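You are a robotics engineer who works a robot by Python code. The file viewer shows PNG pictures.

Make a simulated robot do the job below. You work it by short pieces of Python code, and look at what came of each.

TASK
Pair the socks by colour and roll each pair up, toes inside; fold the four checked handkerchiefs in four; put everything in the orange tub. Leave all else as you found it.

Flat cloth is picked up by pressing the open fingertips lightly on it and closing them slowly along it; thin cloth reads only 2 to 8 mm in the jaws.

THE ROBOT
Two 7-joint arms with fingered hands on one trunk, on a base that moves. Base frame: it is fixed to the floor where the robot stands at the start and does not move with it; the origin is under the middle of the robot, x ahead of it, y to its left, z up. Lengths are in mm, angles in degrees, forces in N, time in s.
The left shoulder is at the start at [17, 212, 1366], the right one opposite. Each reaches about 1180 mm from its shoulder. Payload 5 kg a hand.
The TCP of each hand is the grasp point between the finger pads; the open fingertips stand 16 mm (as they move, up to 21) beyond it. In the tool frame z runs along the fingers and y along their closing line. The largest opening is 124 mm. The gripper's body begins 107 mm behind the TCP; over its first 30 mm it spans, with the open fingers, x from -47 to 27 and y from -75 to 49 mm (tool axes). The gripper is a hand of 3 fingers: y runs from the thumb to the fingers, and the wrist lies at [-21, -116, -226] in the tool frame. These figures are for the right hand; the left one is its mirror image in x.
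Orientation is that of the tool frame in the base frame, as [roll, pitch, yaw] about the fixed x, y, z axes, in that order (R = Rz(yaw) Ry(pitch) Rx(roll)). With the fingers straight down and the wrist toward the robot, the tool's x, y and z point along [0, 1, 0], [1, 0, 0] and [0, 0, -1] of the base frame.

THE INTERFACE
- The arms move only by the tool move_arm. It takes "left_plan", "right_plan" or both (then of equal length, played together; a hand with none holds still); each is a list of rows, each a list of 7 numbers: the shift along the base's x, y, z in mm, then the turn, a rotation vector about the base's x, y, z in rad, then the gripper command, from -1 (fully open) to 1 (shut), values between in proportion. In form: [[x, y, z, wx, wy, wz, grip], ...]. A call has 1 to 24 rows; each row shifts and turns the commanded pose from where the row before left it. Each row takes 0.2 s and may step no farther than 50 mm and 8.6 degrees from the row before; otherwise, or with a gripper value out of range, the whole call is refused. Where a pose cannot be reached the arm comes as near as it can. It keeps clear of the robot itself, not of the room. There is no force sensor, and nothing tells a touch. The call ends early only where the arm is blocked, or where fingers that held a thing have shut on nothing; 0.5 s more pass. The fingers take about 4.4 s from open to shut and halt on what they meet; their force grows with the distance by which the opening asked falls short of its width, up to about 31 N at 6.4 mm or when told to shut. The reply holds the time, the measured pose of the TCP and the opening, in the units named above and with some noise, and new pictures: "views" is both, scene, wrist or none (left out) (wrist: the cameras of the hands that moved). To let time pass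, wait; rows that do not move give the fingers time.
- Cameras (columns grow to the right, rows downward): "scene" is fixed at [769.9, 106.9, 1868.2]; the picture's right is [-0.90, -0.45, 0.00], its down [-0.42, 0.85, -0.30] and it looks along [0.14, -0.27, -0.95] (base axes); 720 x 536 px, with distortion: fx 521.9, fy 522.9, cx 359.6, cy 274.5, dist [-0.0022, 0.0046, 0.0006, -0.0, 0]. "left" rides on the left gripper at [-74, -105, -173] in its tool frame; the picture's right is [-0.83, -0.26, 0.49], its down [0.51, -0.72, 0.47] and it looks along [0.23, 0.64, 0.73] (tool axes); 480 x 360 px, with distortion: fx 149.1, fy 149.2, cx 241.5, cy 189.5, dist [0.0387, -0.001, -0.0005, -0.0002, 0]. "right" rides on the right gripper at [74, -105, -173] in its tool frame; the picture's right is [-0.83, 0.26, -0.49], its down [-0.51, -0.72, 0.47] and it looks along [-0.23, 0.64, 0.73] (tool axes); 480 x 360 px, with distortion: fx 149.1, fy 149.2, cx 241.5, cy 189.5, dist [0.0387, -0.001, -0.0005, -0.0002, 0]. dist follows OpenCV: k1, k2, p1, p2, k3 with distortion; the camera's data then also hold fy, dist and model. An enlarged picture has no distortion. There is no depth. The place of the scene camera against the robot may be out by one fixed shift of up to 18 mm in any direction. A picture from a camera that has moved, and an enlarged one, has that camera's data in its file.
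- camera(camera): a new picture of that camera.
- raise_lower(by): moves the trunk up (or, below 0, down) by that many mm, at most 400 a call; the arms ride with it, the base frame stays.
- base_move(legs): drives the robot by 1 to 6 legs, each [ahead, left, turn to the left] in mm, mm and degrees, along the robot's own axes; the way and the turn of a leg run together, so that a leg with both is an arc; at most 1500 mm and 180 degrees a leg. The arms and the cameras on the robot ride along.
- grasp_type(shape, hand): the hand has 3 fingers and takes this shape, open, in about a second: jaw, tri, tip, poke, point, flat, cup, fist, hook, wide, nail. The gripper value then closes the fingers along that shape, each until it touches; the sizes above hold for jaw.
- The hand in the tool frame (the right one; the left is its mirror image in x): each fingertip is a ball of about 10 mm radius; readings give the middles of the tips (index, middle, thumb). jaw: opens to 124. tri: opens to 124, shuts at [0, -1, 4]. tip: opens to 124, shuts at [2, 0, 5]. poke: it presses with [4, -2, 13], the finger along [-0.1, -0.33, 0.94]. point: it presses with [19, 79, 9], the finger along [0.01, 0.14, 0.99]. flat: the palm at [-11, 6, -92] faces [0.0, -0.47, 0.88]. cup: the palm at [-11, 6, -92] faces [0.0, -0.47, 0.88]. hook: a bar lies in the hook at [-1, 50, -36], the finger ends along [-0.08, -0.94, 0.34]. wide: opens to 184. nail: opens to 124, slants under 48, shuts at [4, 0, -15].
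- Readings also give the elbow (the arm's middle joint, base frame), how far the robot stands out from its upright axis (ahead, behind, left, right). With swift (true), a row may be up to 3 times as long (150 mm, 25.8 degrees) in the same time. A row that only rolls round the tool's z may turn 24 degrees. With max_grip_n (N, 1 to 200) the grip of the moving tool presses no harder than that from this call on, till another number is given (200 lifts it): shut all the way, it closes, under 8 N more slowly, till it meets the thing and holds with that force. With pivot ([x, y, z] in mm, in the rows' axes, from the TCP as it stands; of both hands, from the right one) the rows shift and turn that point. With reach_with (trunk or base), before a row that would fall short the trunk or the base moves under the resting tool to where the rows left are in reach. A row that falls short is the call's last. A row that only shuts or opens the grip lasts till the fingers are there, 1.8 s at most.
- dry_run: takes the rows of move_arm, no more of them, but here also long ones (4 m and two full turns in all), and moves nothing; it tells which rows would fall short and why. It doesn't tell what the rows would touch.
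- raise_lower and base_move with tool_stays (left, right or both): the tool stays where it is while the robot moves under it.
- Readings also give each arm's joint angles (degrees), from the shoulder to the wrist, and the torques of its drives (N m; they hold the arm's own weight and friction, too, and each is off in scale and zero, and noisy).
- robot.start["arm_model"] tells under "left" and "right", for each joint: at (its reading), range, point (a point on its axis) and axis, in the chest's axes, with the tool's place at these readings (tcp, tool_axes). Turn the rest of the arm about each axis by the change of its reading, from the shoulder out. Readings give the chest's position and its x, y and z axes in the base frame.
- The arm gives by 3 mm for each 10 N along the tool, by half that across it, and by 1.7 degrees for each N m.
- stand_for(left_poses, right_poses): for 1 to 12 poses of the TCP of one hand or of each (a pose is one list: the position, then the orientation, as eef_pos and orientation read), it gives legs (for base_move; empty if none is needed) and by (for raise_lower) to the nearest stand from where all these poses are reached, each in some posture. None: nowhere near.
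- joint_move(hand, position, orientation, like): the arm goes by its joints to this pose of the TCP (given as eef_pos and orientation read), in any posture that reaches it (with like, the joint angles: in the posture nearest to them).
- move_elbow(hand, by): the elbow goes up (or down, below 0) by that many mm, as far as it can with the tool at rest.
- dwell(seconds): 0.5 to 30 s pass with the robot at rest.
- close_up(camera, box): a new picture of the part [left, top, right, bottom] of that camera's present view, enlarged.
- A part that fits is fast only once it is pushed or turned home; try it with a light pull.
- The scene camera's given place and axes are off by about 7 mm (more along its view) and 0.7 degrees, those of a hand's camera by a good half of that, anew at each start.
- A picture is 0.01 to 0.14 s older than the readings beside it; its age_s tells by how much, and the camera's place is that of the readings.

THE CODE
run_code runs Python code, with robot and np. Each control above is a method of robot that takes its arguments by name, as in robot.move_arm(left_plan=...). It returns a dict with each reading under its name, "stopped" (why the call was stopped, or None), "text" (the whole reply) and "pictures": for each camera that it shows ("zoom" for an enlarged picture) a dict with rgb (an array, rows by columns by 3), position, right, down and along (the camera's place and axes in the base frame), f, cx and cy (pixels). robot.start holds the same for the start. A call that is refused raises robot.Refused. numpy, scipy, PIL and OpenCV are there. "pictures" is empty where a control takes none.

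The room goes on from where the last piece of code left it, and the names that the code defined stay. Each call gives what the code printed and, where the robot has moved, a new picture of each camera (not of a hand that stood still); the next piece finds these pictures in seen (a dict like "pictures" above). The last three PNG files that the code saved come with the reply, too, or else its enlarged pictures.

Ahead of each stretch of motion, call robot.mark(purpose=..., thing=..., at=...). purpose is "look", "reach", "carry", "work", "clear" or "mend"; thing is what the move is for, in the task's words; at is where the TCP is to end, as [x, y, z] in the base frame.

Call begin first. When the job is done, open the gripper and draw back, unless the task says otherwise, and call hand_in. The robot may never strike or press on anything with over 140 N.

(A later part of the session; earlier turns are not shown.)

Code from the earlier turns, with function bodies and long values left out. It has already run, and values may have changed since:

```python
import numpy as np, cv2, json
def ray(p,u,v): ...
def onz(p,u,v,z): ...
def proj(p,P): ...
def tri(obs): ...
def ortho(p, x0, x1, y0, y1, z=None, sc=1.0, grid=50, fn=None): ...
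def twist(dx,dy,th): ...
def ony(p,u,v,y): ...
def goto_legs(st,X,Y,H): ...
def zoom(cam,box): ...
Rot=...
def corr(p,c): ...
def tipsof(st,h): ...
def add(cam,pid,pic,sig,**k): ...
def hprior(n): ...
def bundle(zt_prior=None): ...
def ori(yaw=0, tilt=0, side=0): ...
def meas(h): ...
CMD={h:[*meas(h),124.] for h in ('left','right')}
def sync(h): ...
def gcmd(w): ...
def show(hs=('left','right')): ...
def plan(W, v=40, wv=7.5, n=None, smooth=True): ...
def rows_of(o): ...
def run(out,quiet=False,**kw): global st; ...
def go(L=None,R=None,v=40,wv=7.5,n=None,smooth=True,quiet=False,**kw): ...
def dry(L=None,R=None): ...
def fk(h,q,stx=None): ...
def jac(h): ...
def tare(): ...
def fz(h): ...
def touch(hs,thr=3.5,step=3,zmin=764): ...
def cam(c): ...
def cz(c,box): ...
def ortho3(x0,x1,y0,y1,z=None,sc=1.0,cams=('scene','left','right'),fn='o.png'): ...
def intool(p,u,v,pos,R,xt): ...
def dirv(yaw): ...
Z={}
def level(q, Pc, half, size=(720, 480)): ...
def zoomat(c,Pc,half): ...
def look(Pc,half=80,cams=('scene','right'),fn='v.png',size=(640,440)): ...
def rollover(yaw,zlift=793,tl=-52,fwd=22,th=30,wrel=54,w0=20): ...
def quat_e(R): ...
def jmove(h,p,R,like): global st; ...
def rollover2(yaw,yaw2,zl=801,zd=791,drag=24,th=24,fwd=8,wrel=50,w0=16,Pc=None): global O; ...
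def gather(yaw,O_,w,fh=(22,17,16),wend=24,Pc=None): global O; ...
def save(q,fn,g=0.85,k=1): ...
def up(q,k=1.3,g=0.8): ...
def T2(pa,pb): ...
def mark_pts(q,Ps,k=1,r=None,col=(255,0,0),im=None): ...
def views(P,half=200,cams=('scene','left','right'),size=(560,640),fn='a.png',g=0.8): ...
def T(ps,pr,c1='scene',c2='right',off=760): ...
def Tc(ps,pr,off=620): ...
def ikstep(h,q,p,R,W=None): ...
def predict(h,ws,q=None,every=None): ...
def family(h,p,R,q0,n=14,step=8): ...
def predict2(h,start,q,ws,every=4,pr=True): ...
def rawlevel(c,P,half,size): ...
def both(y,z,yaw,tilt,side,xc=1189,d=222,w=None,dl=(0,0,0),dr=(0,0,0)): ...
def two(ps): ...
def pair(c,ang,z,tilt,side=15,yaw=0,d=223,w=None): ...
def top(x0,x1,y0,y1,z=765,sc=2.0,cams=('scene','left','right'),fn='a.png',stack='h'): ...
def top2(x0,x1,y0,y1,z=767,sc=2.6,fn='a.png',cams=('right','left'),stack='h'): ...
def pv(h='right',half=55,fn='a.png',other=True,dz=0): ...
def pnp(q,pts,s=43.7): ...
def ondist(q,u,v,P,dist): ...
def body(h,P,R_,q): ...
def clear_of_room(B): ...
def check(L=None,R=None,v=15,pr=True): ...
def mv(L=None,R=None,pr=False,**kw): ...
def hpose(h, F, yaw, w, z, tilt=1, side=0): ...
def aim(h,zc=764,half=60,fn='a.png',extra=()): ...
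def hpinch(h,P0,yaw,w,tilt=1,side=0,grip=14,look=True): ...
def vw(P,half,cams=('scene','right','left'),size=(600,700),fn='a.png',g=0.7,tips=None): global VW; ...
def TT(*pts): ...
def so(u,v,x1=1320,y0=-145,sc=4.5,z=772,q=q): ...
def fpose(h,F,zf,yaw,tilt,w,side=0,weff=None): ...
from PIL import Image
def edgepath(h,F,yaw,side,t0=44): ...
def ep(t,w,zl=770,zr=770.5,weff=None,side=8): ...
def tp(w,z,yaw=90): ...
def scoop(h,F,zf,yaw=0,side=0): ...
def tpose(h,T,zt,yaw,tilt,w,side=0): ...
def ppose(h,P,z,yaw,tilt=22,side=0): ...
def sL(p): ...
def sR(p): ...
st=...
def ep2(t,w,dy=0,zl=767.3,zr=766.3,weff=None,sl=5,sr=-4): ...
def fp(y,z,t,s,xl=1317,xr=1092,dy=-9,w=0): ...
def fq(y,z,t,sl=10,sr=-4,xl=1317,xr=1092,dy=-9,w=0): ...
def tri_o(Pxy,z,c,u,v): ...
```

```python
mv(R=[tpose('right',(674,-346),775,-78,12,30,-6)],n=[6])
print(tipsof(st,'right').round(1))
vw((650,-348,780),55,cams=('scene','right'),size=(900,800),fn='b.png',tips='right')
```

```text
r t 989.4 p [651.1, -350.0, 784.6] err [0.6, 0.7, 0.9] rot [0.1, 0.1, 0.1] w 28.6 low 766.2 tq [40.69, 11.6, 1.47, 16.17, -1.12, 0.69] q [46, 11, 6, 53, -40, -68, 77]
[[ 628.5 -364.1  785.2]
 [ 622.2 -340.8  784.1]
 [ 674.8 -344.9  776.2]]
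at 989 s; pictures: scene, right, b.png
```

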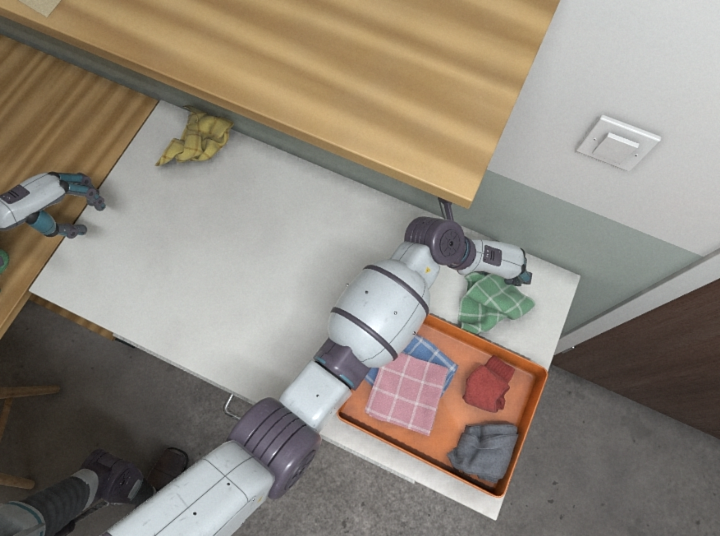

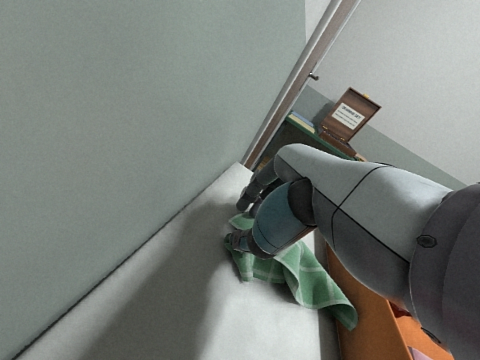

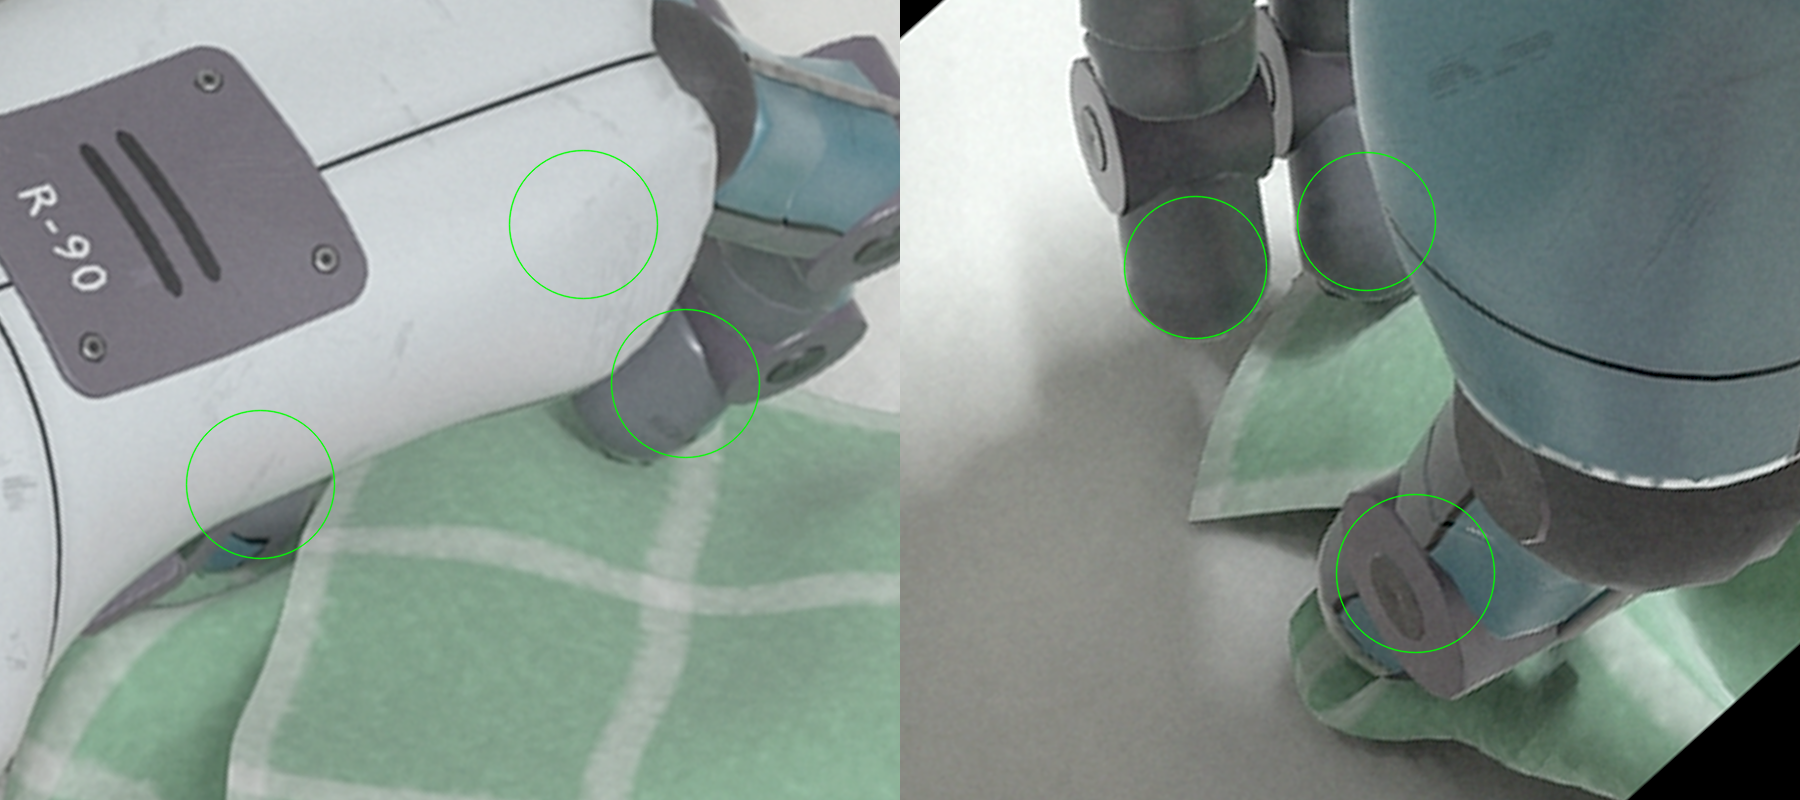

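```python
mv(R=[tpose('right',(674,-346),775,-78,8,26,-6),tpose('right',(674,-346),775,-78,11,13,-6)],n=[2,4])
print(tipsof(st,'right').round(1))
vw((655,-348,780),50,cams=('scene','right'),size=(900,800),fn='b.png')
```

```text
r t 991.1 p [658.9, -348.9, 782.6] err [0.3, 0.1, 0.9] rot [-0.3, 0.1, 0.1] w 12.6 low 770.7 tq [39.65, 11.23, 2.0, 16.27, -0.94, 0.8] q [46, 11, 6, 54, -39, -69, 77]
[[ 649.4 -359.2  782.8]
 [ 643.4 -337.9  780.7]
 [ 664.5 -348.2  781.4]]
at 991 s; pictures: scene, right, b.png
```

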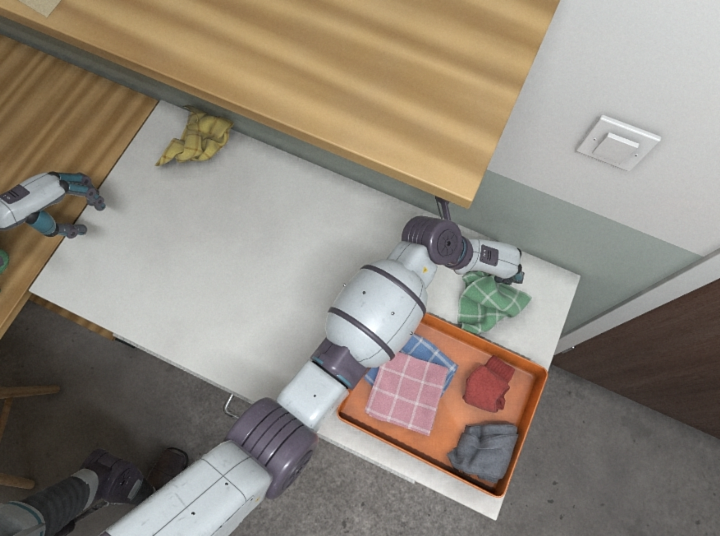

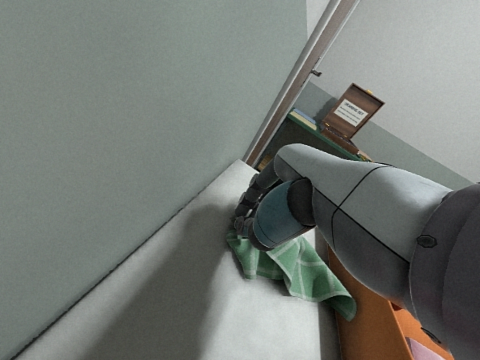

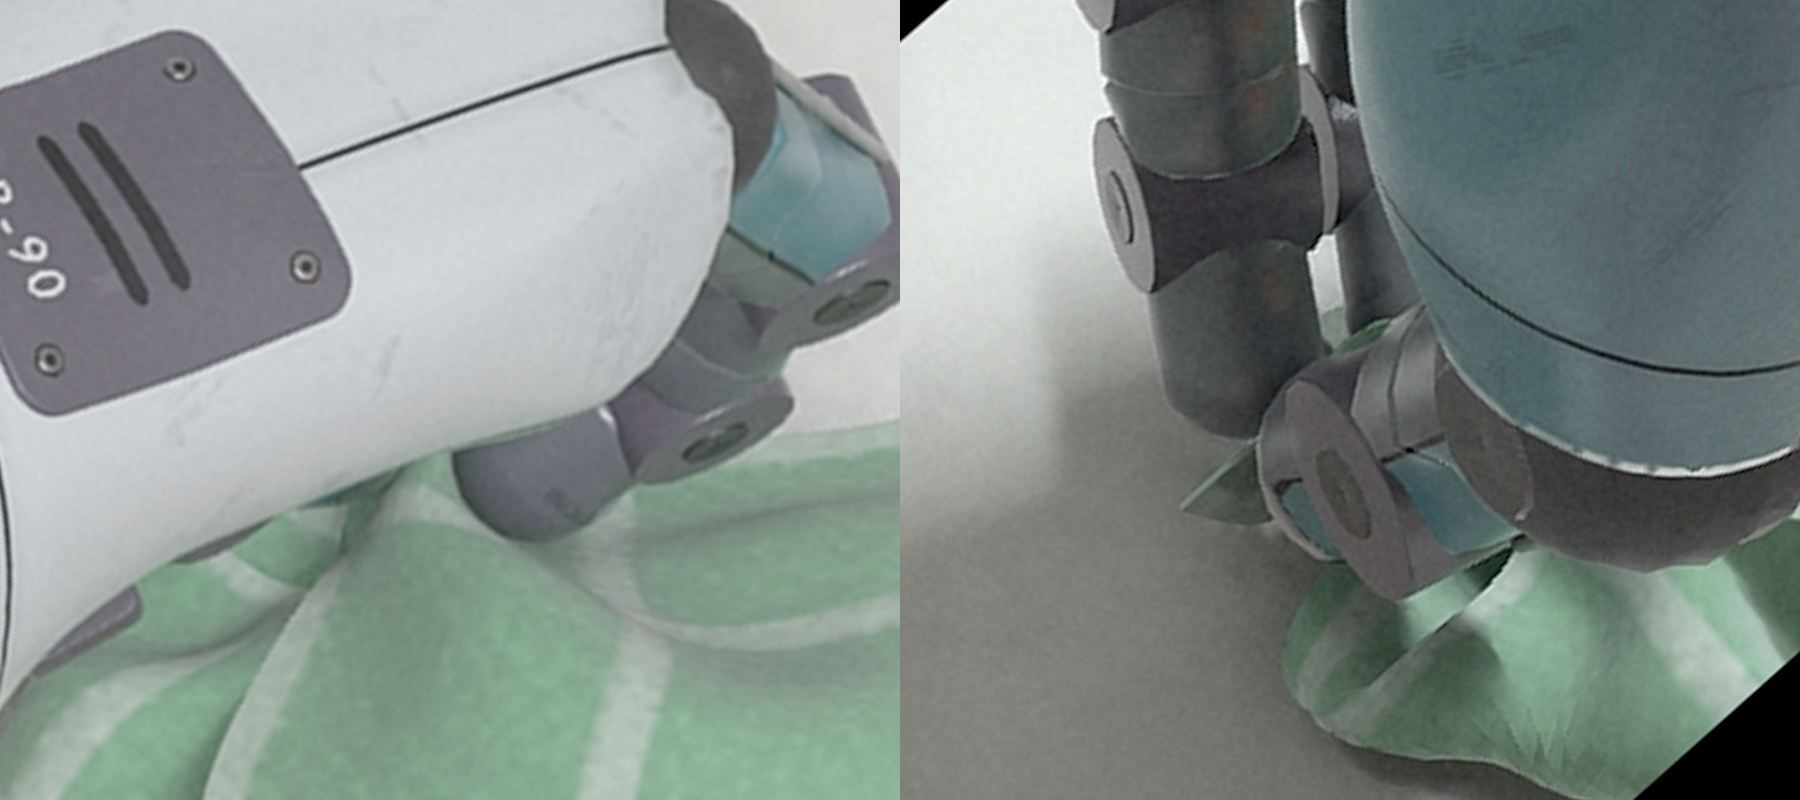

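```python
P0,R0=CMD['right'][0].copy(),CMD['right'][1]
mv(R=[(P0,R0,0)],n=[2],max_grip_n=18)
print(tipsof(st,'right').round(1))
robot.mark(purpose='carry',thing='green handkerchief, by its corner, to the middle of the table',at=[1100,-120,1090])
mv(R=[(P0+[2,6,45],ori(-74,15,-5),0)],n=[4])
print(tipsof(st,'right').round(1))
vw((660,-335,810),65,cams=('scene','right'),size=(900,800),fn='b.png')
```

```text
r t 992.0 p [658.8, -348.9, 782.6] err [0.2, 0.1, 0.9] rot [-0.3, 0.1, 0.0] w 5.6 low 770.7 tq [39.9, 12.23, 1.84, 16.25, -0.87, 0.72] q [46, 11, 6, 54, -39, -69, 77]
[[ 650.6 -360.4  781.5]
 [ 647.6 -335.   780.8]
 [ 663.5 -349.2  780.7]]
r t 993.4 p [661.2, -342.6, 826.7] err [0.6, 0.4, 0.0] rot [-0.0, 0.1, 0.3] w 2.5 low 814.2 tq [38.53, 11.91, 3.32, 15.97, -1.06, 0.77] q [43, 13, 2, 63, -37, -72, 72]
[[ 654.8 -354.9  825.8]
 [ 649.8 -329.9  824.2]
 [ 665.8 -342.6  824.5]]
at 993 s; pictures: scene, right, b.png
```

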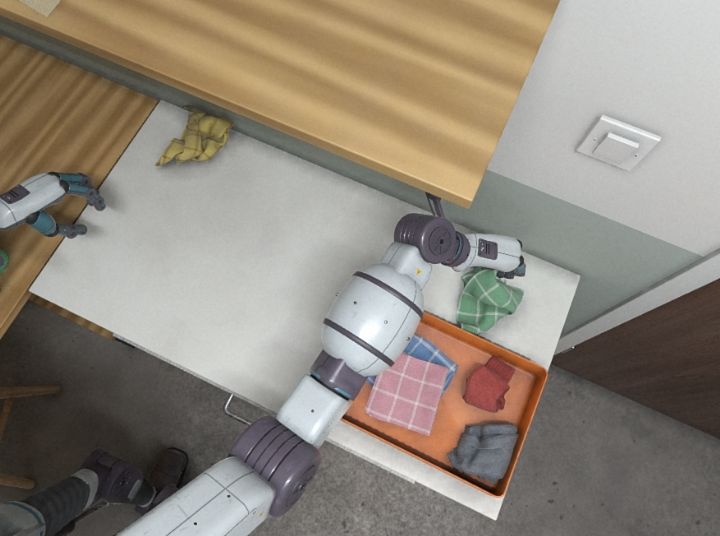

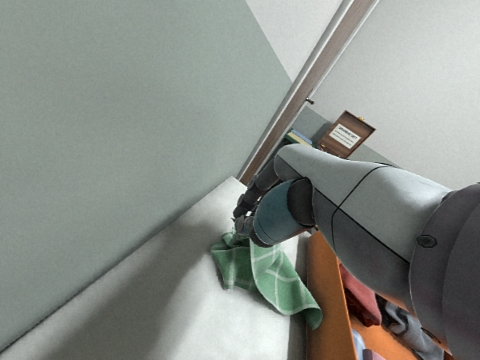

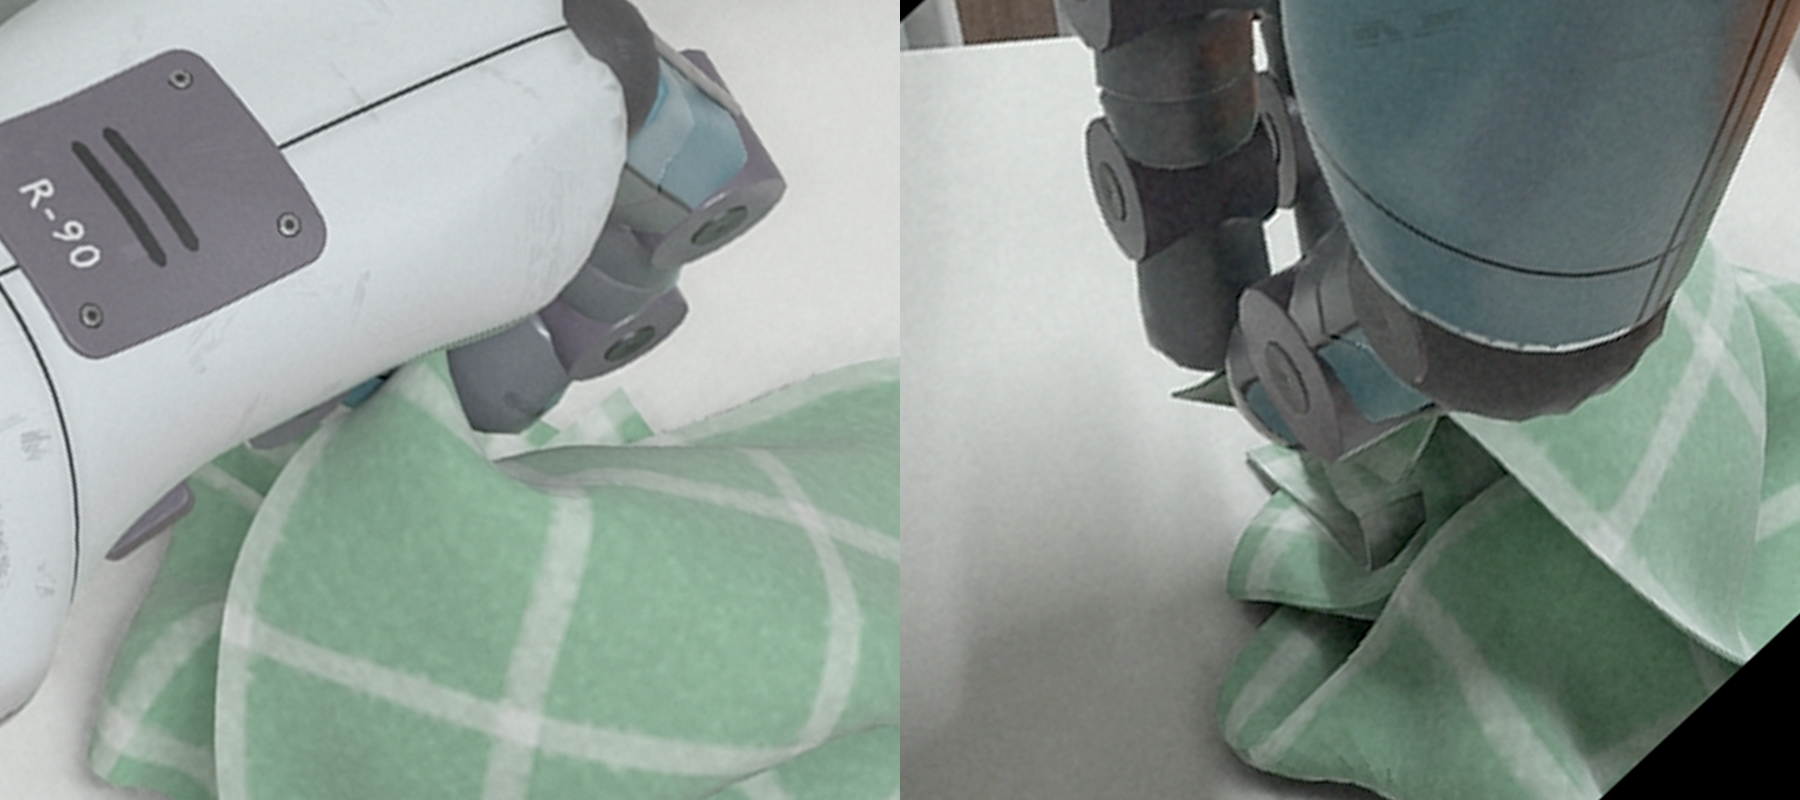

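```python
RW=[((700,-325,930),ori(-62,22,0),0),((830,-300,1030),ori(-42,30,0),0),((980,-240,1110),ori(-15,36,0),0),((1080,-150,1135),ori(0,40,0),0)]
L0=CMD['left'][0].copy()
LW=[(L0,CMD['left'][1],38),(L0+[-20,-15,5],ori(-15,20,10),38),((1370,-105,900),ori(-35,30,5),38),((1290,-130,900),ori(-55,38,0),38)]
if check(L=LW,R=RW):
    mv(L=LW,R=RW,v=30)
    vw((1080,-150,950),220,cams=('scene','left','right'),size=(620,900),fn='b.png')
```

```text
l OK  end [52, 58, -76, 107, 3, 5, 54] margin [95, 76, 71, 17, 156, 73, 95] j6 -42.0 5.0 step 1.9 err 0.0001 room 168
r OK  end [24, 19, -23, 136, -13, -73, 31] margin [90, 36, 124, 8, 127, 36, 100] j6 -79.0 -72.0 step 2.8 err 0.0 room 45
arms apart 237 tcp dist 315..844 end 315
l t 998.4 p [1289.5, -132.2, 900.7] err [-0.5, -2.2, 0.7] rot [0.3, 0.1, -0.2] w 36.9 low 870.0 tq [27.7, 13.87, 16.83, 8.11, -0.01, 1.2] q [53, 58, -76, 106, 4, 5, 54]
r t 998.4 p [1079.7, -149.3, 1135.8] err [-0.3, 0.7, 0.8] rot [-0.1, -0.2, -0.1] w 0.0 low 1120.1 tq [21.92, 6.32, 7.27, 11.08, -0.56, 1.71] q [24, 19, -22, 136, -13, -72, 31]
at 1000 s; pictures: scene, right, left, b.png
```

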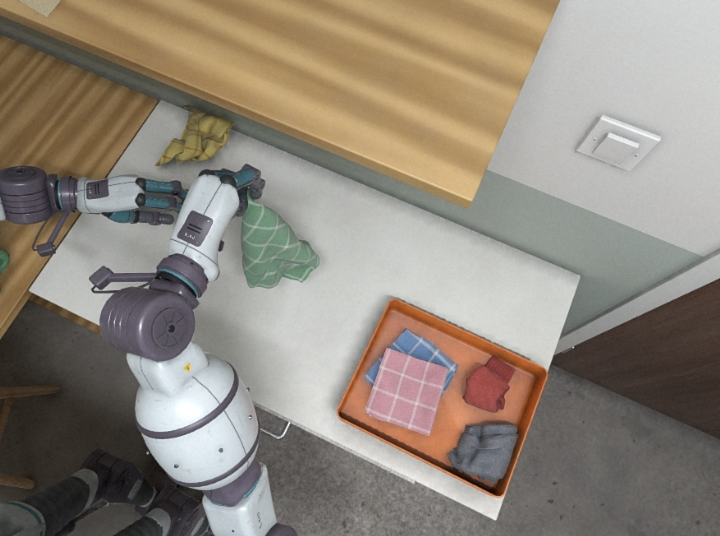

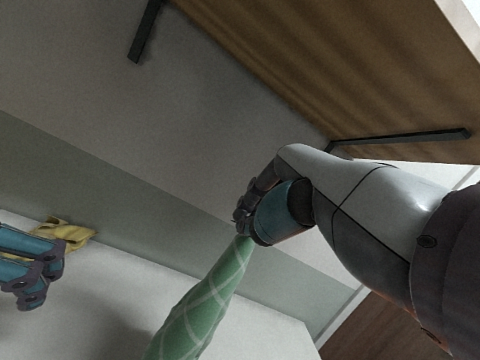

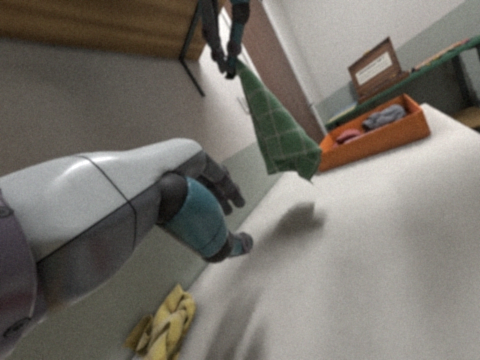

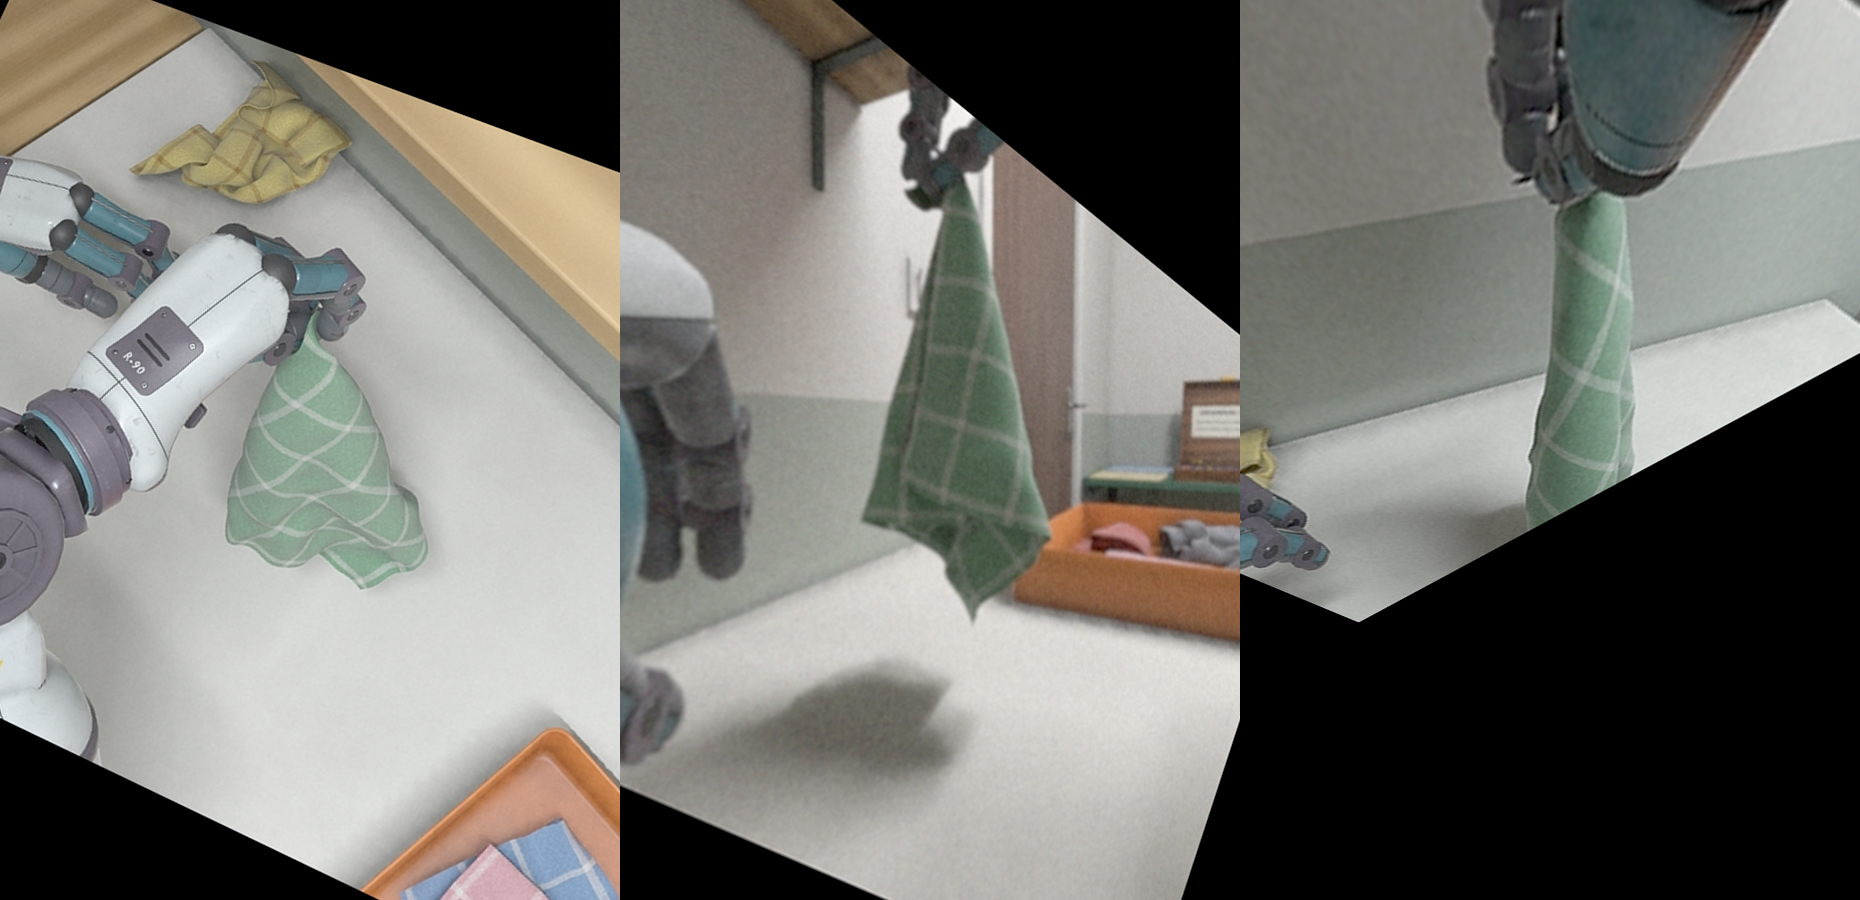

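```python
vw((1085,-150,900),115,cams=('scene','left'),size=(900,1000),fn='b.png')
```

```text
at 1005 s; pictures: b.png
```

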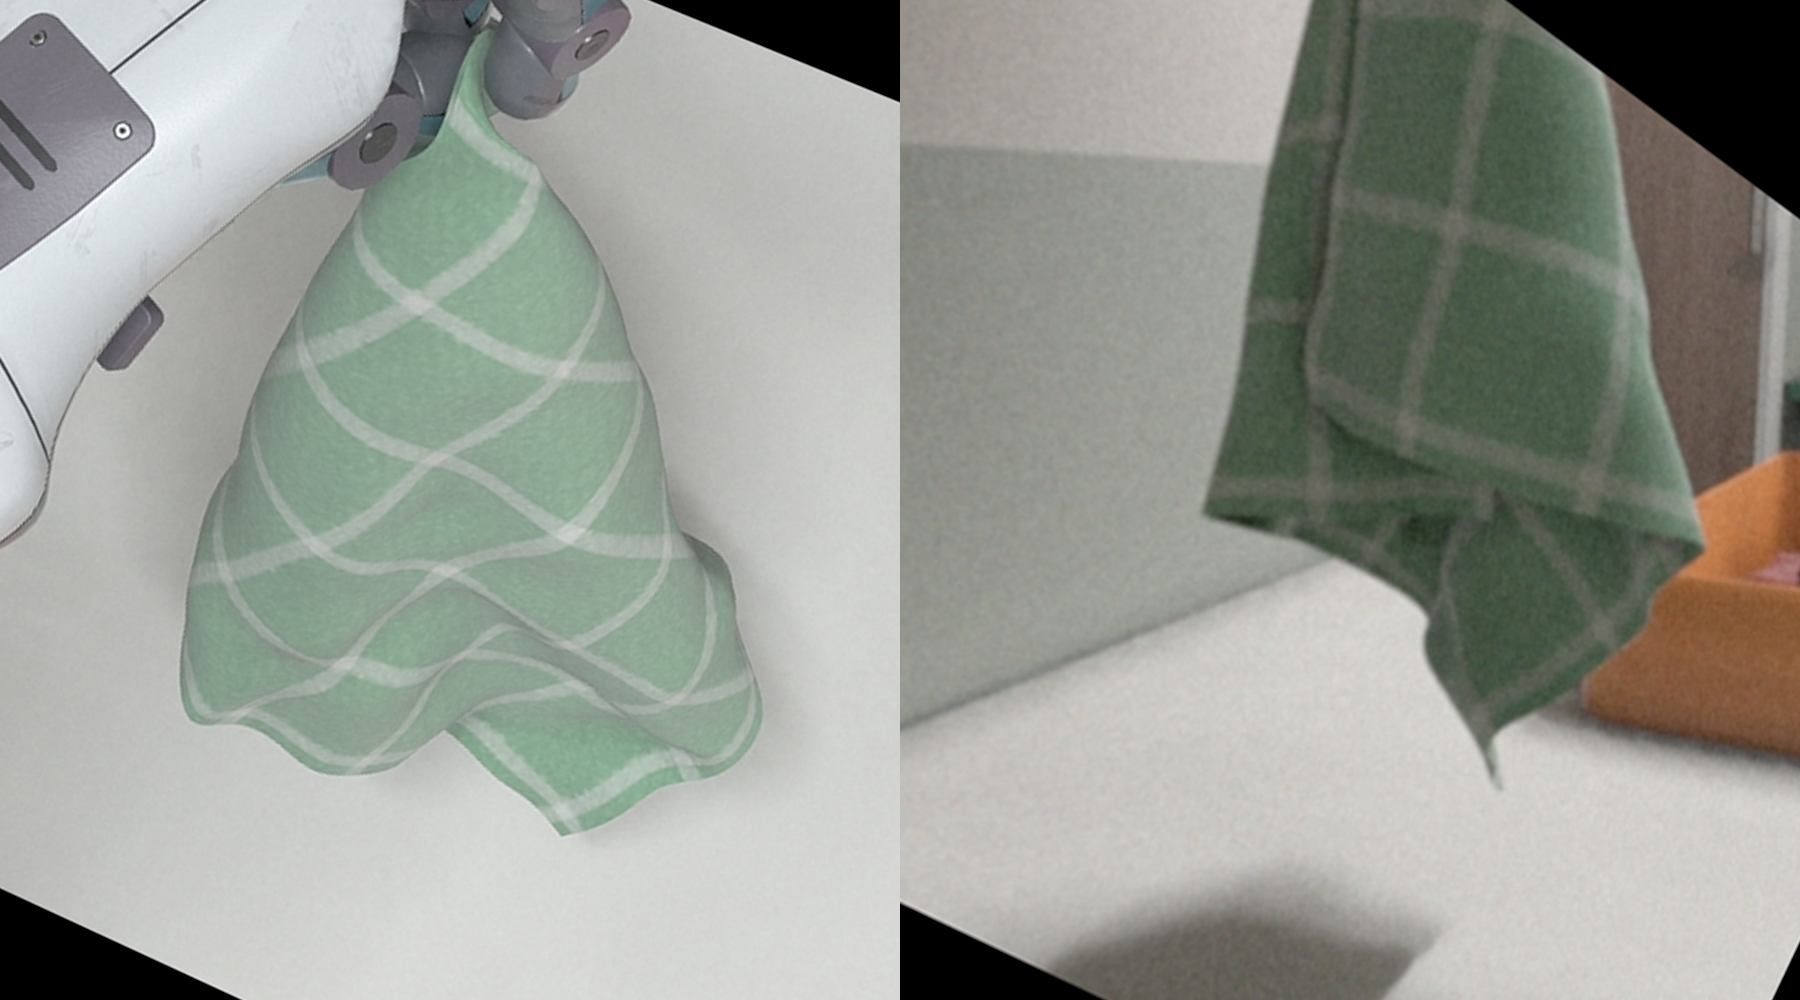

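```python
for yaw,t in [(60,30),(75,25),(90,20),(75,40),(90,35)]:
  for P in [(1100,-150,1135),(1110,-120,1135)]:
    print(yaw,t,P,end=' '); check(R=[(P,ori(yaw,t,0),0)])
for yaw,t,sd in [(0,10,60),(-20,10,60),(20,10,60),(0,20,75),(-30,20,60),(0,0,45)]:
    print('L',yaw,t,sd,end=' '); check(L=[((1240,-110,905),ori(yaw,t,sd),38),((1130,-110,905),ori(yaw,t,sd),38)])
```

```text
60 30 (1100, -150, 1135) r OK  end [43, 47, -28, 117, 81, -51, -19] margin [90, 42, 119, 8, 83, 43, 142] j6 -72.0 -49.0 step 6.5 err 0.0 room 79
arms apart 237
60 30 (1110, -120, 1135) r OK  end [41, 48, -28, 122, 78, -50, -15] margin [90, 42, 119, 7, 86, 43, 142] j6 -72.0 -49.0 step 6.2 err 0.0 room 92
arms apart 237
75 25 (1100, -150, 1135) r OK  end [50, 43, -30, 109, 95, -64, -35] margin [90, 42, 117, 8, 69, 43, 137] j6 -72.0 -51.0 step 6.2 err 0.0 room 53
arms apart 237
75 25 (1110, -120, 1135) r OK  end [48, 45, -30, 114, 94, -63, -32] margin [90, 42, 117, 8, 70, 43, 140] j6 -72.0 -52.0 step 6.0 err 0.0 room 54
arms apart 237
90 20 (1100, -150, 1135) r OK  end [57, 40, -34, 101, 102, -78, -47] margin [90, 42, 113, 8, 62, 37, 125] j6 -78.0 -53.0 step 6.3 err 0.0 room 36
arms apart 237
90 20 (1110, -120, 1135) r OK  end [55, 41, -34, 106, 102, -76, -44] margin [90, 42, 113, 8, 62, 39, 128] j6 -76.0 -53.0 step 6.1 err 0.0 room 36
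arms apart 237
75 40 (1100, -150, 1135) r OK  end [46, 49, -33, 108, 114, -49, -51] margin [90, 42, 112, 8, 50, 43, 121] j6 -72.0 -30.0 step 10.8 err 0.0001 room 110
arms apart 237
75 40 (1110, -120, 1135) r OK  end [44, 51, -33, 113, 112, -46, -49] margin [90, 42, 111, 8, 52, 43, 123] j6 -72.0 -29.0 step 10.5 err 0.0001 room 112
arms apart 237
90 35 (1100, -150, 1135) r OK  end [52, 42, -33, 98, 117, -68, -58] margin [90, 42, 114, 8, 47, 43, 114] j6 -72.0 -36.0 step 8.9 err 0.0001 room 90
arms apart 237
90 35 (1110, -120, 1135) r OK  end [50, 44, -33, 104, 116, -66, -56] margin [90, 42, 114, 8, 48, 43, 116] j6 -72.0 -36.0 step 8.7 err 0.0001 room 90
arms apart 237
L 0 10 60 l OK  end [30, 36, -51, 109, 22, -19, 79] margin [96, 59, 71, 35, 134, 96, 92] j6 -19.0 5.0 step 2.1 err 0.0 room 136
arms apart 138
L -20 10 60 l OK  end [68, 43, -96, 99, 29, 7, 93] margin [96, 66, 43, 37, 135, 98, 75] j6 5.0 17.0 step 2.8 err 0.0 room 144
arms apart 168
L 20 10 60 l OK  end [8, 14, -28, 114, 1, -32, 74] margin [73, 37, 71, 28, 151, 83, 96] j6 -32.0 5.0 step 3.5 err 0.0 room 144
arms apart 119
L 0 20 75 l OK  end [31, 37, -57, 99, 34, 10, 69] margin [97, 60, 71, 37, 129, 96, 96] j6 5.0 19.0 step 2.0 err 0.0 room 74
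arms apart 204
L -30 20 60 l OK  end [71, 41, -100, 91, 21, 23, 94] margin [97, 64, 43, 37, 143, 83, 75] j6 5.0 32.0 step 3.3 err 0.0 room 127
arms apart 203
L 0 0 45 l OK  end [46, 40, -66, 113, 22, -41, 91] margin [112, 63, 71, 30, 133, 74, 81] j6 -41.0 5.0 step 2.3 err 0.0 room 172
arms apart 87
at 1005 s; pictures: none, as the robot has not moved
```

```python
robot.mark(purpose='reach',thing='green handkerchief: the neighbouring corner',at=[1130,-110,905])
mv(L=[((1255,-105,905),ori(-8,12,58),38)],R=[((1100,-150,1135),ori(70,40,0),0)],n=[16],pr=True)
robot.dwell(seconds=2)
vw((1100,-140,915),115,cams=('scene','left'),size=(900,1000),fn='b.png')
```

```text
l OK  end [49, 56, -75, 106, 32, 2, 83] margin [115, 79, 71, 37, 132, 110, 89] j6 2.0 5.0 step 1.7 err 0.0 room 146
r OK  end [44, 50, -33, 111, 109, -43, -46] margin [90, 42, 112, 8, 55, 43, 126] j6 -72.0 -30.0 step 10.6 err 0.0001 room 111
arms apart 237 tcp dist 280..315 end 280
l t 1008.3 p [1254.8, -107.2, 905.3] err [-0.2, -2.2, 0.3] rot [0.4, 0.3, 0.2] w 36.9 low 886.0 tq [27.03, 14.72, 16.7, 6.8, -0.17, 1.95] q [49, 56, -75, 106, 33, 2, 82]
r t 1008.3 p [1099.8, -149.9, 1136.8] err [-0.2, 0.1, 1.8] rot [0.0, -0.2, 0.4] w 0.0 low 1122.0 tq [27.89, 17.73, 16.67, 8.51, 1.24, 1.31] q [44, 50, -32, 111, 108, -44, -46]
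at 1012 s; pictures: scene, right, left, b.png
```

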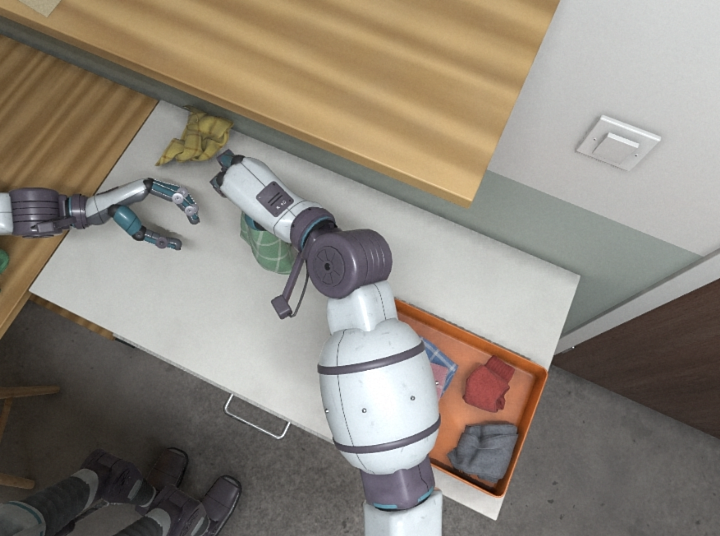

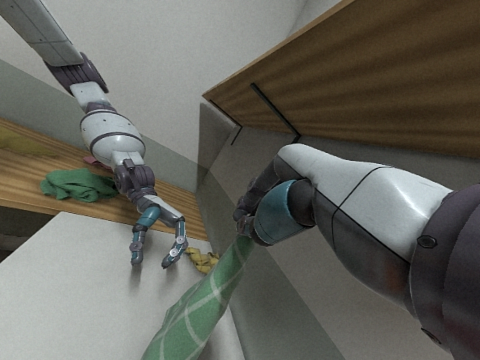

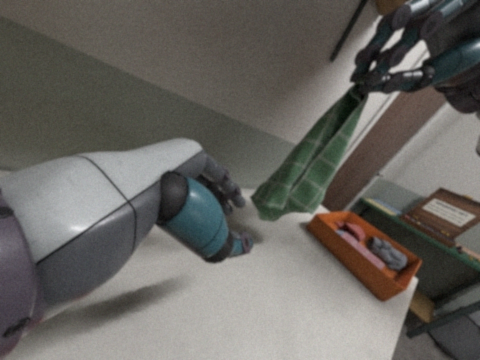

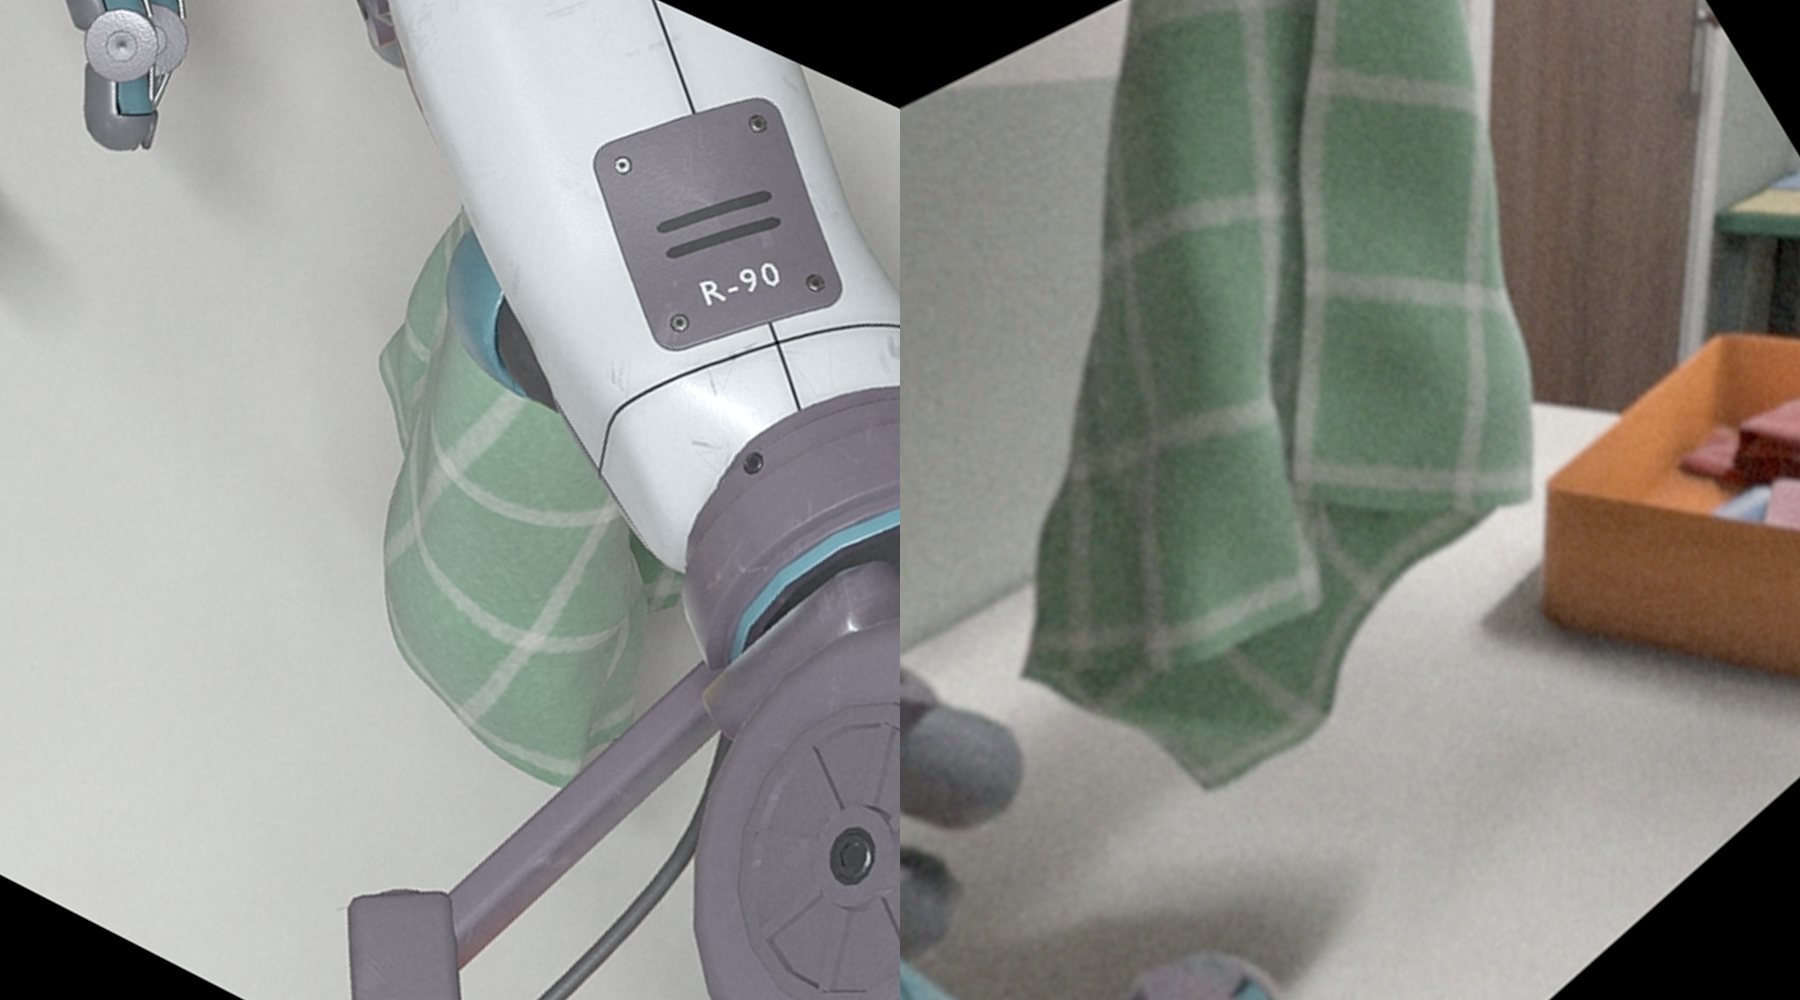

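```python
def vcam(o,Pc,half,size):
    a=np.array(Pc,float)-o; D=np.linalg.norm(a); a/=D; r_=np.cross(a,[0,0,1.]); r_/=np.linalg.norm(r_)
    return dict(position=o,right=r_,down=np.cross(a,r_),along=a,f=size[0]/2*D/half,cx=size[0]/2,cy=size[1]/2)
o_old=np.array([1289.5,-132.2,900.7])+ori(-55,38,0).apply([-74,-105,-173])
qo=vcam(o_old,(1085,-150,900),115,(900,1000))
Rz=Rot.from_euler('z',70,degrees=True)
def mvcam(q):
    q=dict(q); q['position']=Rz.apply(q['position']-[1079.7,-149.3,1135.8])+[1099.8,-149.9,1136.8]
    for k in ('right','down','along'): q[k]=Rz.apply(q[k])
    return q
qo=mvcam(qo); qn=Z['left']
for nm,a,b in [('B',(410,392),(397,497)),('D',(590,515),(418,605)),('bottom',(600,790),(310,788)),('B st1',(505,440),(565,480)),('B up1',(440,200),(412,283)),('D st1',(420,490),(255,640)),('D st2',(310,490),(180,640)),('fold',(803,548),(630,500))]:
    print(nm,tri([(qo,*a),(qn,*b)]))
```

```text
B (array([1114.5, -147.1,  924. ]), [np.float64(4.4), np.float64(4.4)])
D (array([1072.9, -165.3,  882.4]), [np.float64(12.4), np.float64(12.4)])
bottom (array([1069. , -209.5,  795.3]), [np.float64(3.8), np.float64(3.8)])
B st1 (array([1084.1, -115.2,  920.6]), [np.float64(1.0), np.float64(1.0)])
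B up1 (array([1105.7, -147.1,  973.7]), [np.float64(2.5), np.float64(2.5)])
D st1 (array([1122.9, -186.6,  885.7]), [np.float64(10.2), np.float64(10.2)])
D st2 (array([1152.7, -187. ,  891. ]), [np.float64(3.3), np.float64(3.3)])
fold (array([1016.3, -122.3,  894. ]), [np.float64(3.3), np.float64(3.3)])
at 1012 s; pictures: none, as the robot has not moved
```

```python
for nm,a,b in [('x1-B1',(470,718),(1465,482)),('x1-B2',(470,718),(1530,480)),('D',(380,360),(1318,605)),('D1',(380,360),(1160,668)),('x(533,640)',(533,640),(1478,295)),('edge',(386,560),(1297,497)),('e2',(398,630),(1465,505)),('x(416,520)',(416,520),(1478,295))]:
    print(nm,TT(a,b))
# epipolar lines
im=np.array(Image.open('b.png'))
for (u,v),col in [((1297,497),(255,0,0)),((1318,605),(0,0,255)),((1465,482),(255,255,0)),((1478,295),(255,0,255)),((1160,668),(0,255,255))]:
    o,d=ray(Z['left'],u-900,v)
    for t in range(260,440,10):
        p=proj(Z['scene'],o+d*t)[0]; cv2.circle(im,(int(p[0]),int(p[1])),3 if t%50 else 6,col,-1)
    cv2.circle(im,(u,v),5,col,-1); print(col,[(o+d*t).round().tolist() for t in (300,350)])
Image.fromarray(im).save('a.png')
```

```text
x1-B1 ([1054.9, -118.9, 906.2], [8.3, 8.3])
x1-B2 ([1050.7, -109.9, 910.0], [0.1, 0.1])
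D ([1140.3, -139.3, 907.3], [11.9, 11.9])
D1 ([1155.1, -158.6, 886.8], [2.4, 2.4])
x(533,640) ([1045.0, -126.4, 958.0], [3.2, 3.2])
edge ([1105.5, -133.8, 912.5], [17.1, 17.1])
e2 ([1081.5, -112.5, 911.1], [3.4, 3.4])
x(416,520) ([1081.8, -115.6, 967.4], [1.3, 1.3])
(255, 0, 0) [[1139.0, -133.0, 930.0], [1098.0, -157.0, 912.0]]
(0, 0, 255) [[1145.0, -124.0, 907.0], [1105.0, -147.0, 886.0]]
(255, 255, 0) [[1121.0, -100.0, 933.0], [1077.0, -118.0, 916.0]]
(255, 0, 255) [[1110.0, -103.0, 973.0], [1064.0, -122.0, 963.0]]
(0, 255, 255) [[1169.0, -151.0, 896.0], [1134.0, -178.0, 873.0]]
at 1012 s; pictures: a.png
```

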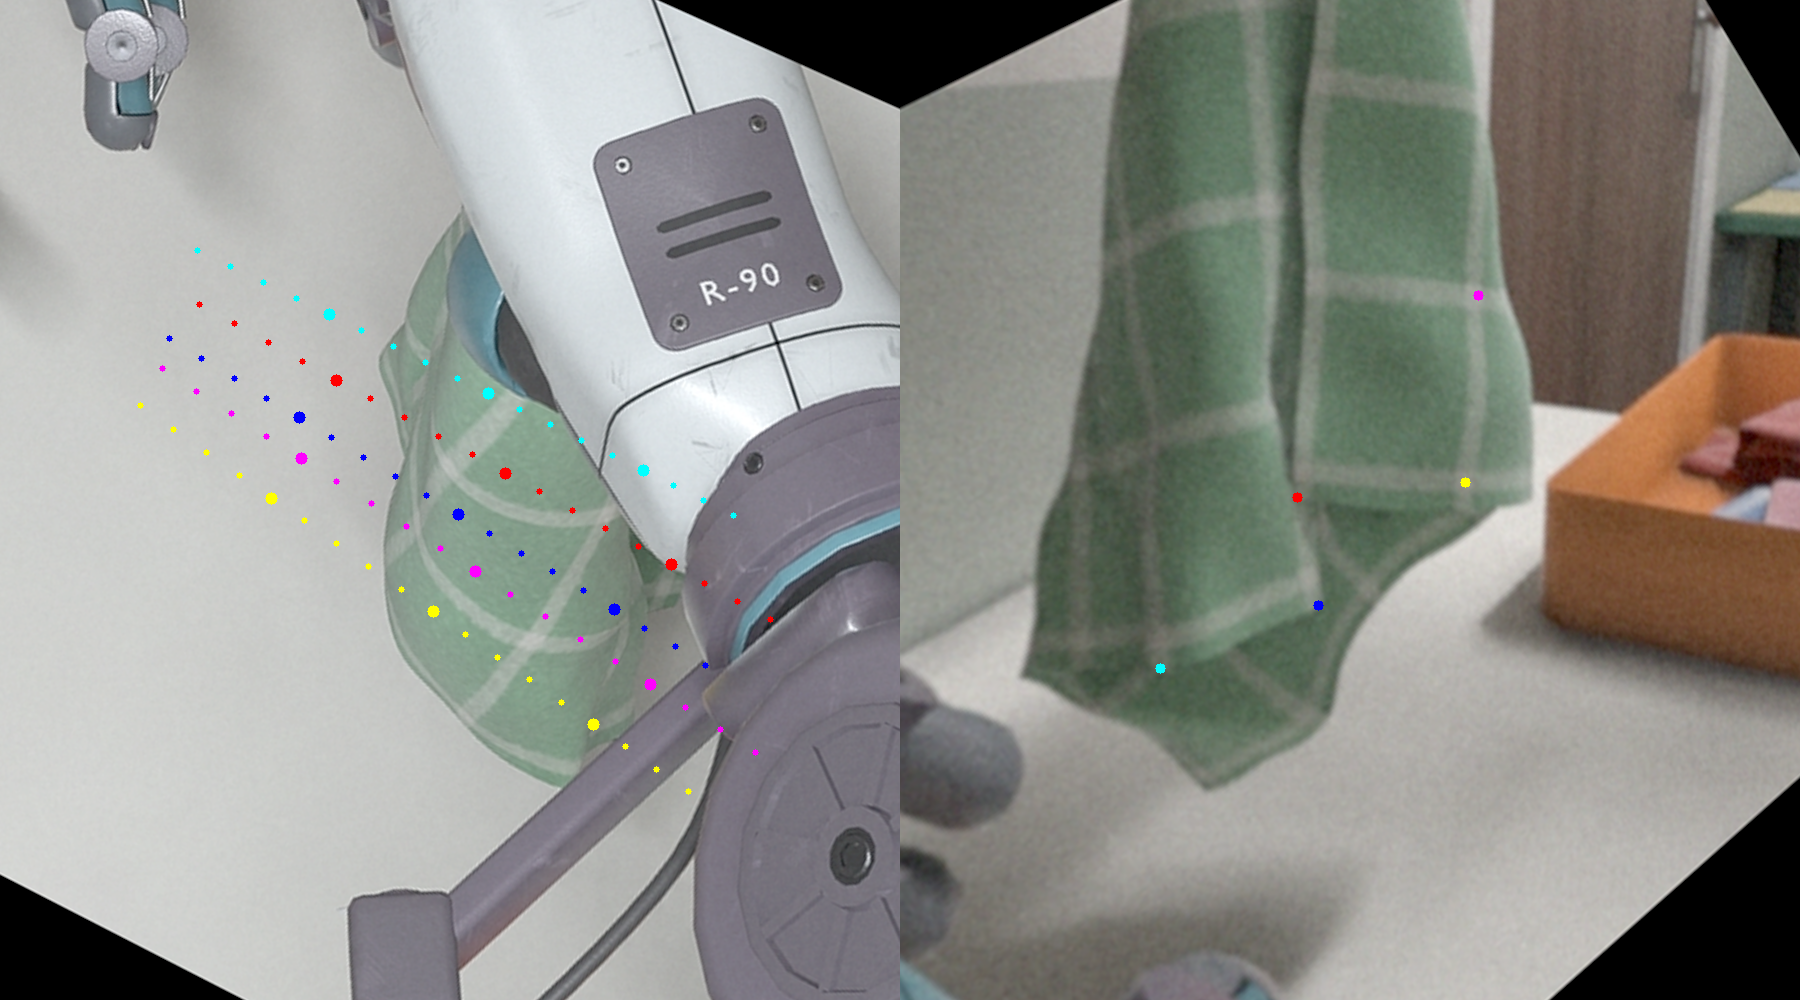

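```python
mv(L=[fpose('left',(1175,-118),930,-6,8,34,66),fpose('left',(1140,-130),931,-5,8,34,68)],n=[4,4],pr=True)
print(tipsof(st,'left').round(1))
vw((1115,-145,925),75,cams=('scene','left'),size=(900,900),fn='b.png',tips='left')
```

```text
l OK  end [40, 44, -64, 107, 33, -6, 83] margin [106, 67, 72, 35, 130, 109, 88] j6 -6.0 2.0 step 2.0 err 0.0 room 154
arms apart 238
l t 1013.7 p [1143.7, -103.1, 933.3] err [-0.4, -1.7, 0.6] rot [0.4, 0.1, -0.2] w 34.2 low 911.7 tq [27.45, 10.56, 15.88, 11.23, -0.48, 1.8] q [41, 44, -64, 107, 34, -6, 83]
[[1132.9 -127.1  942.9]
 [1141.7 -131.8  921.7]
 [1143.   -75.9  928.2]]
at 1015 s; pictures: scene, left, b.png
```

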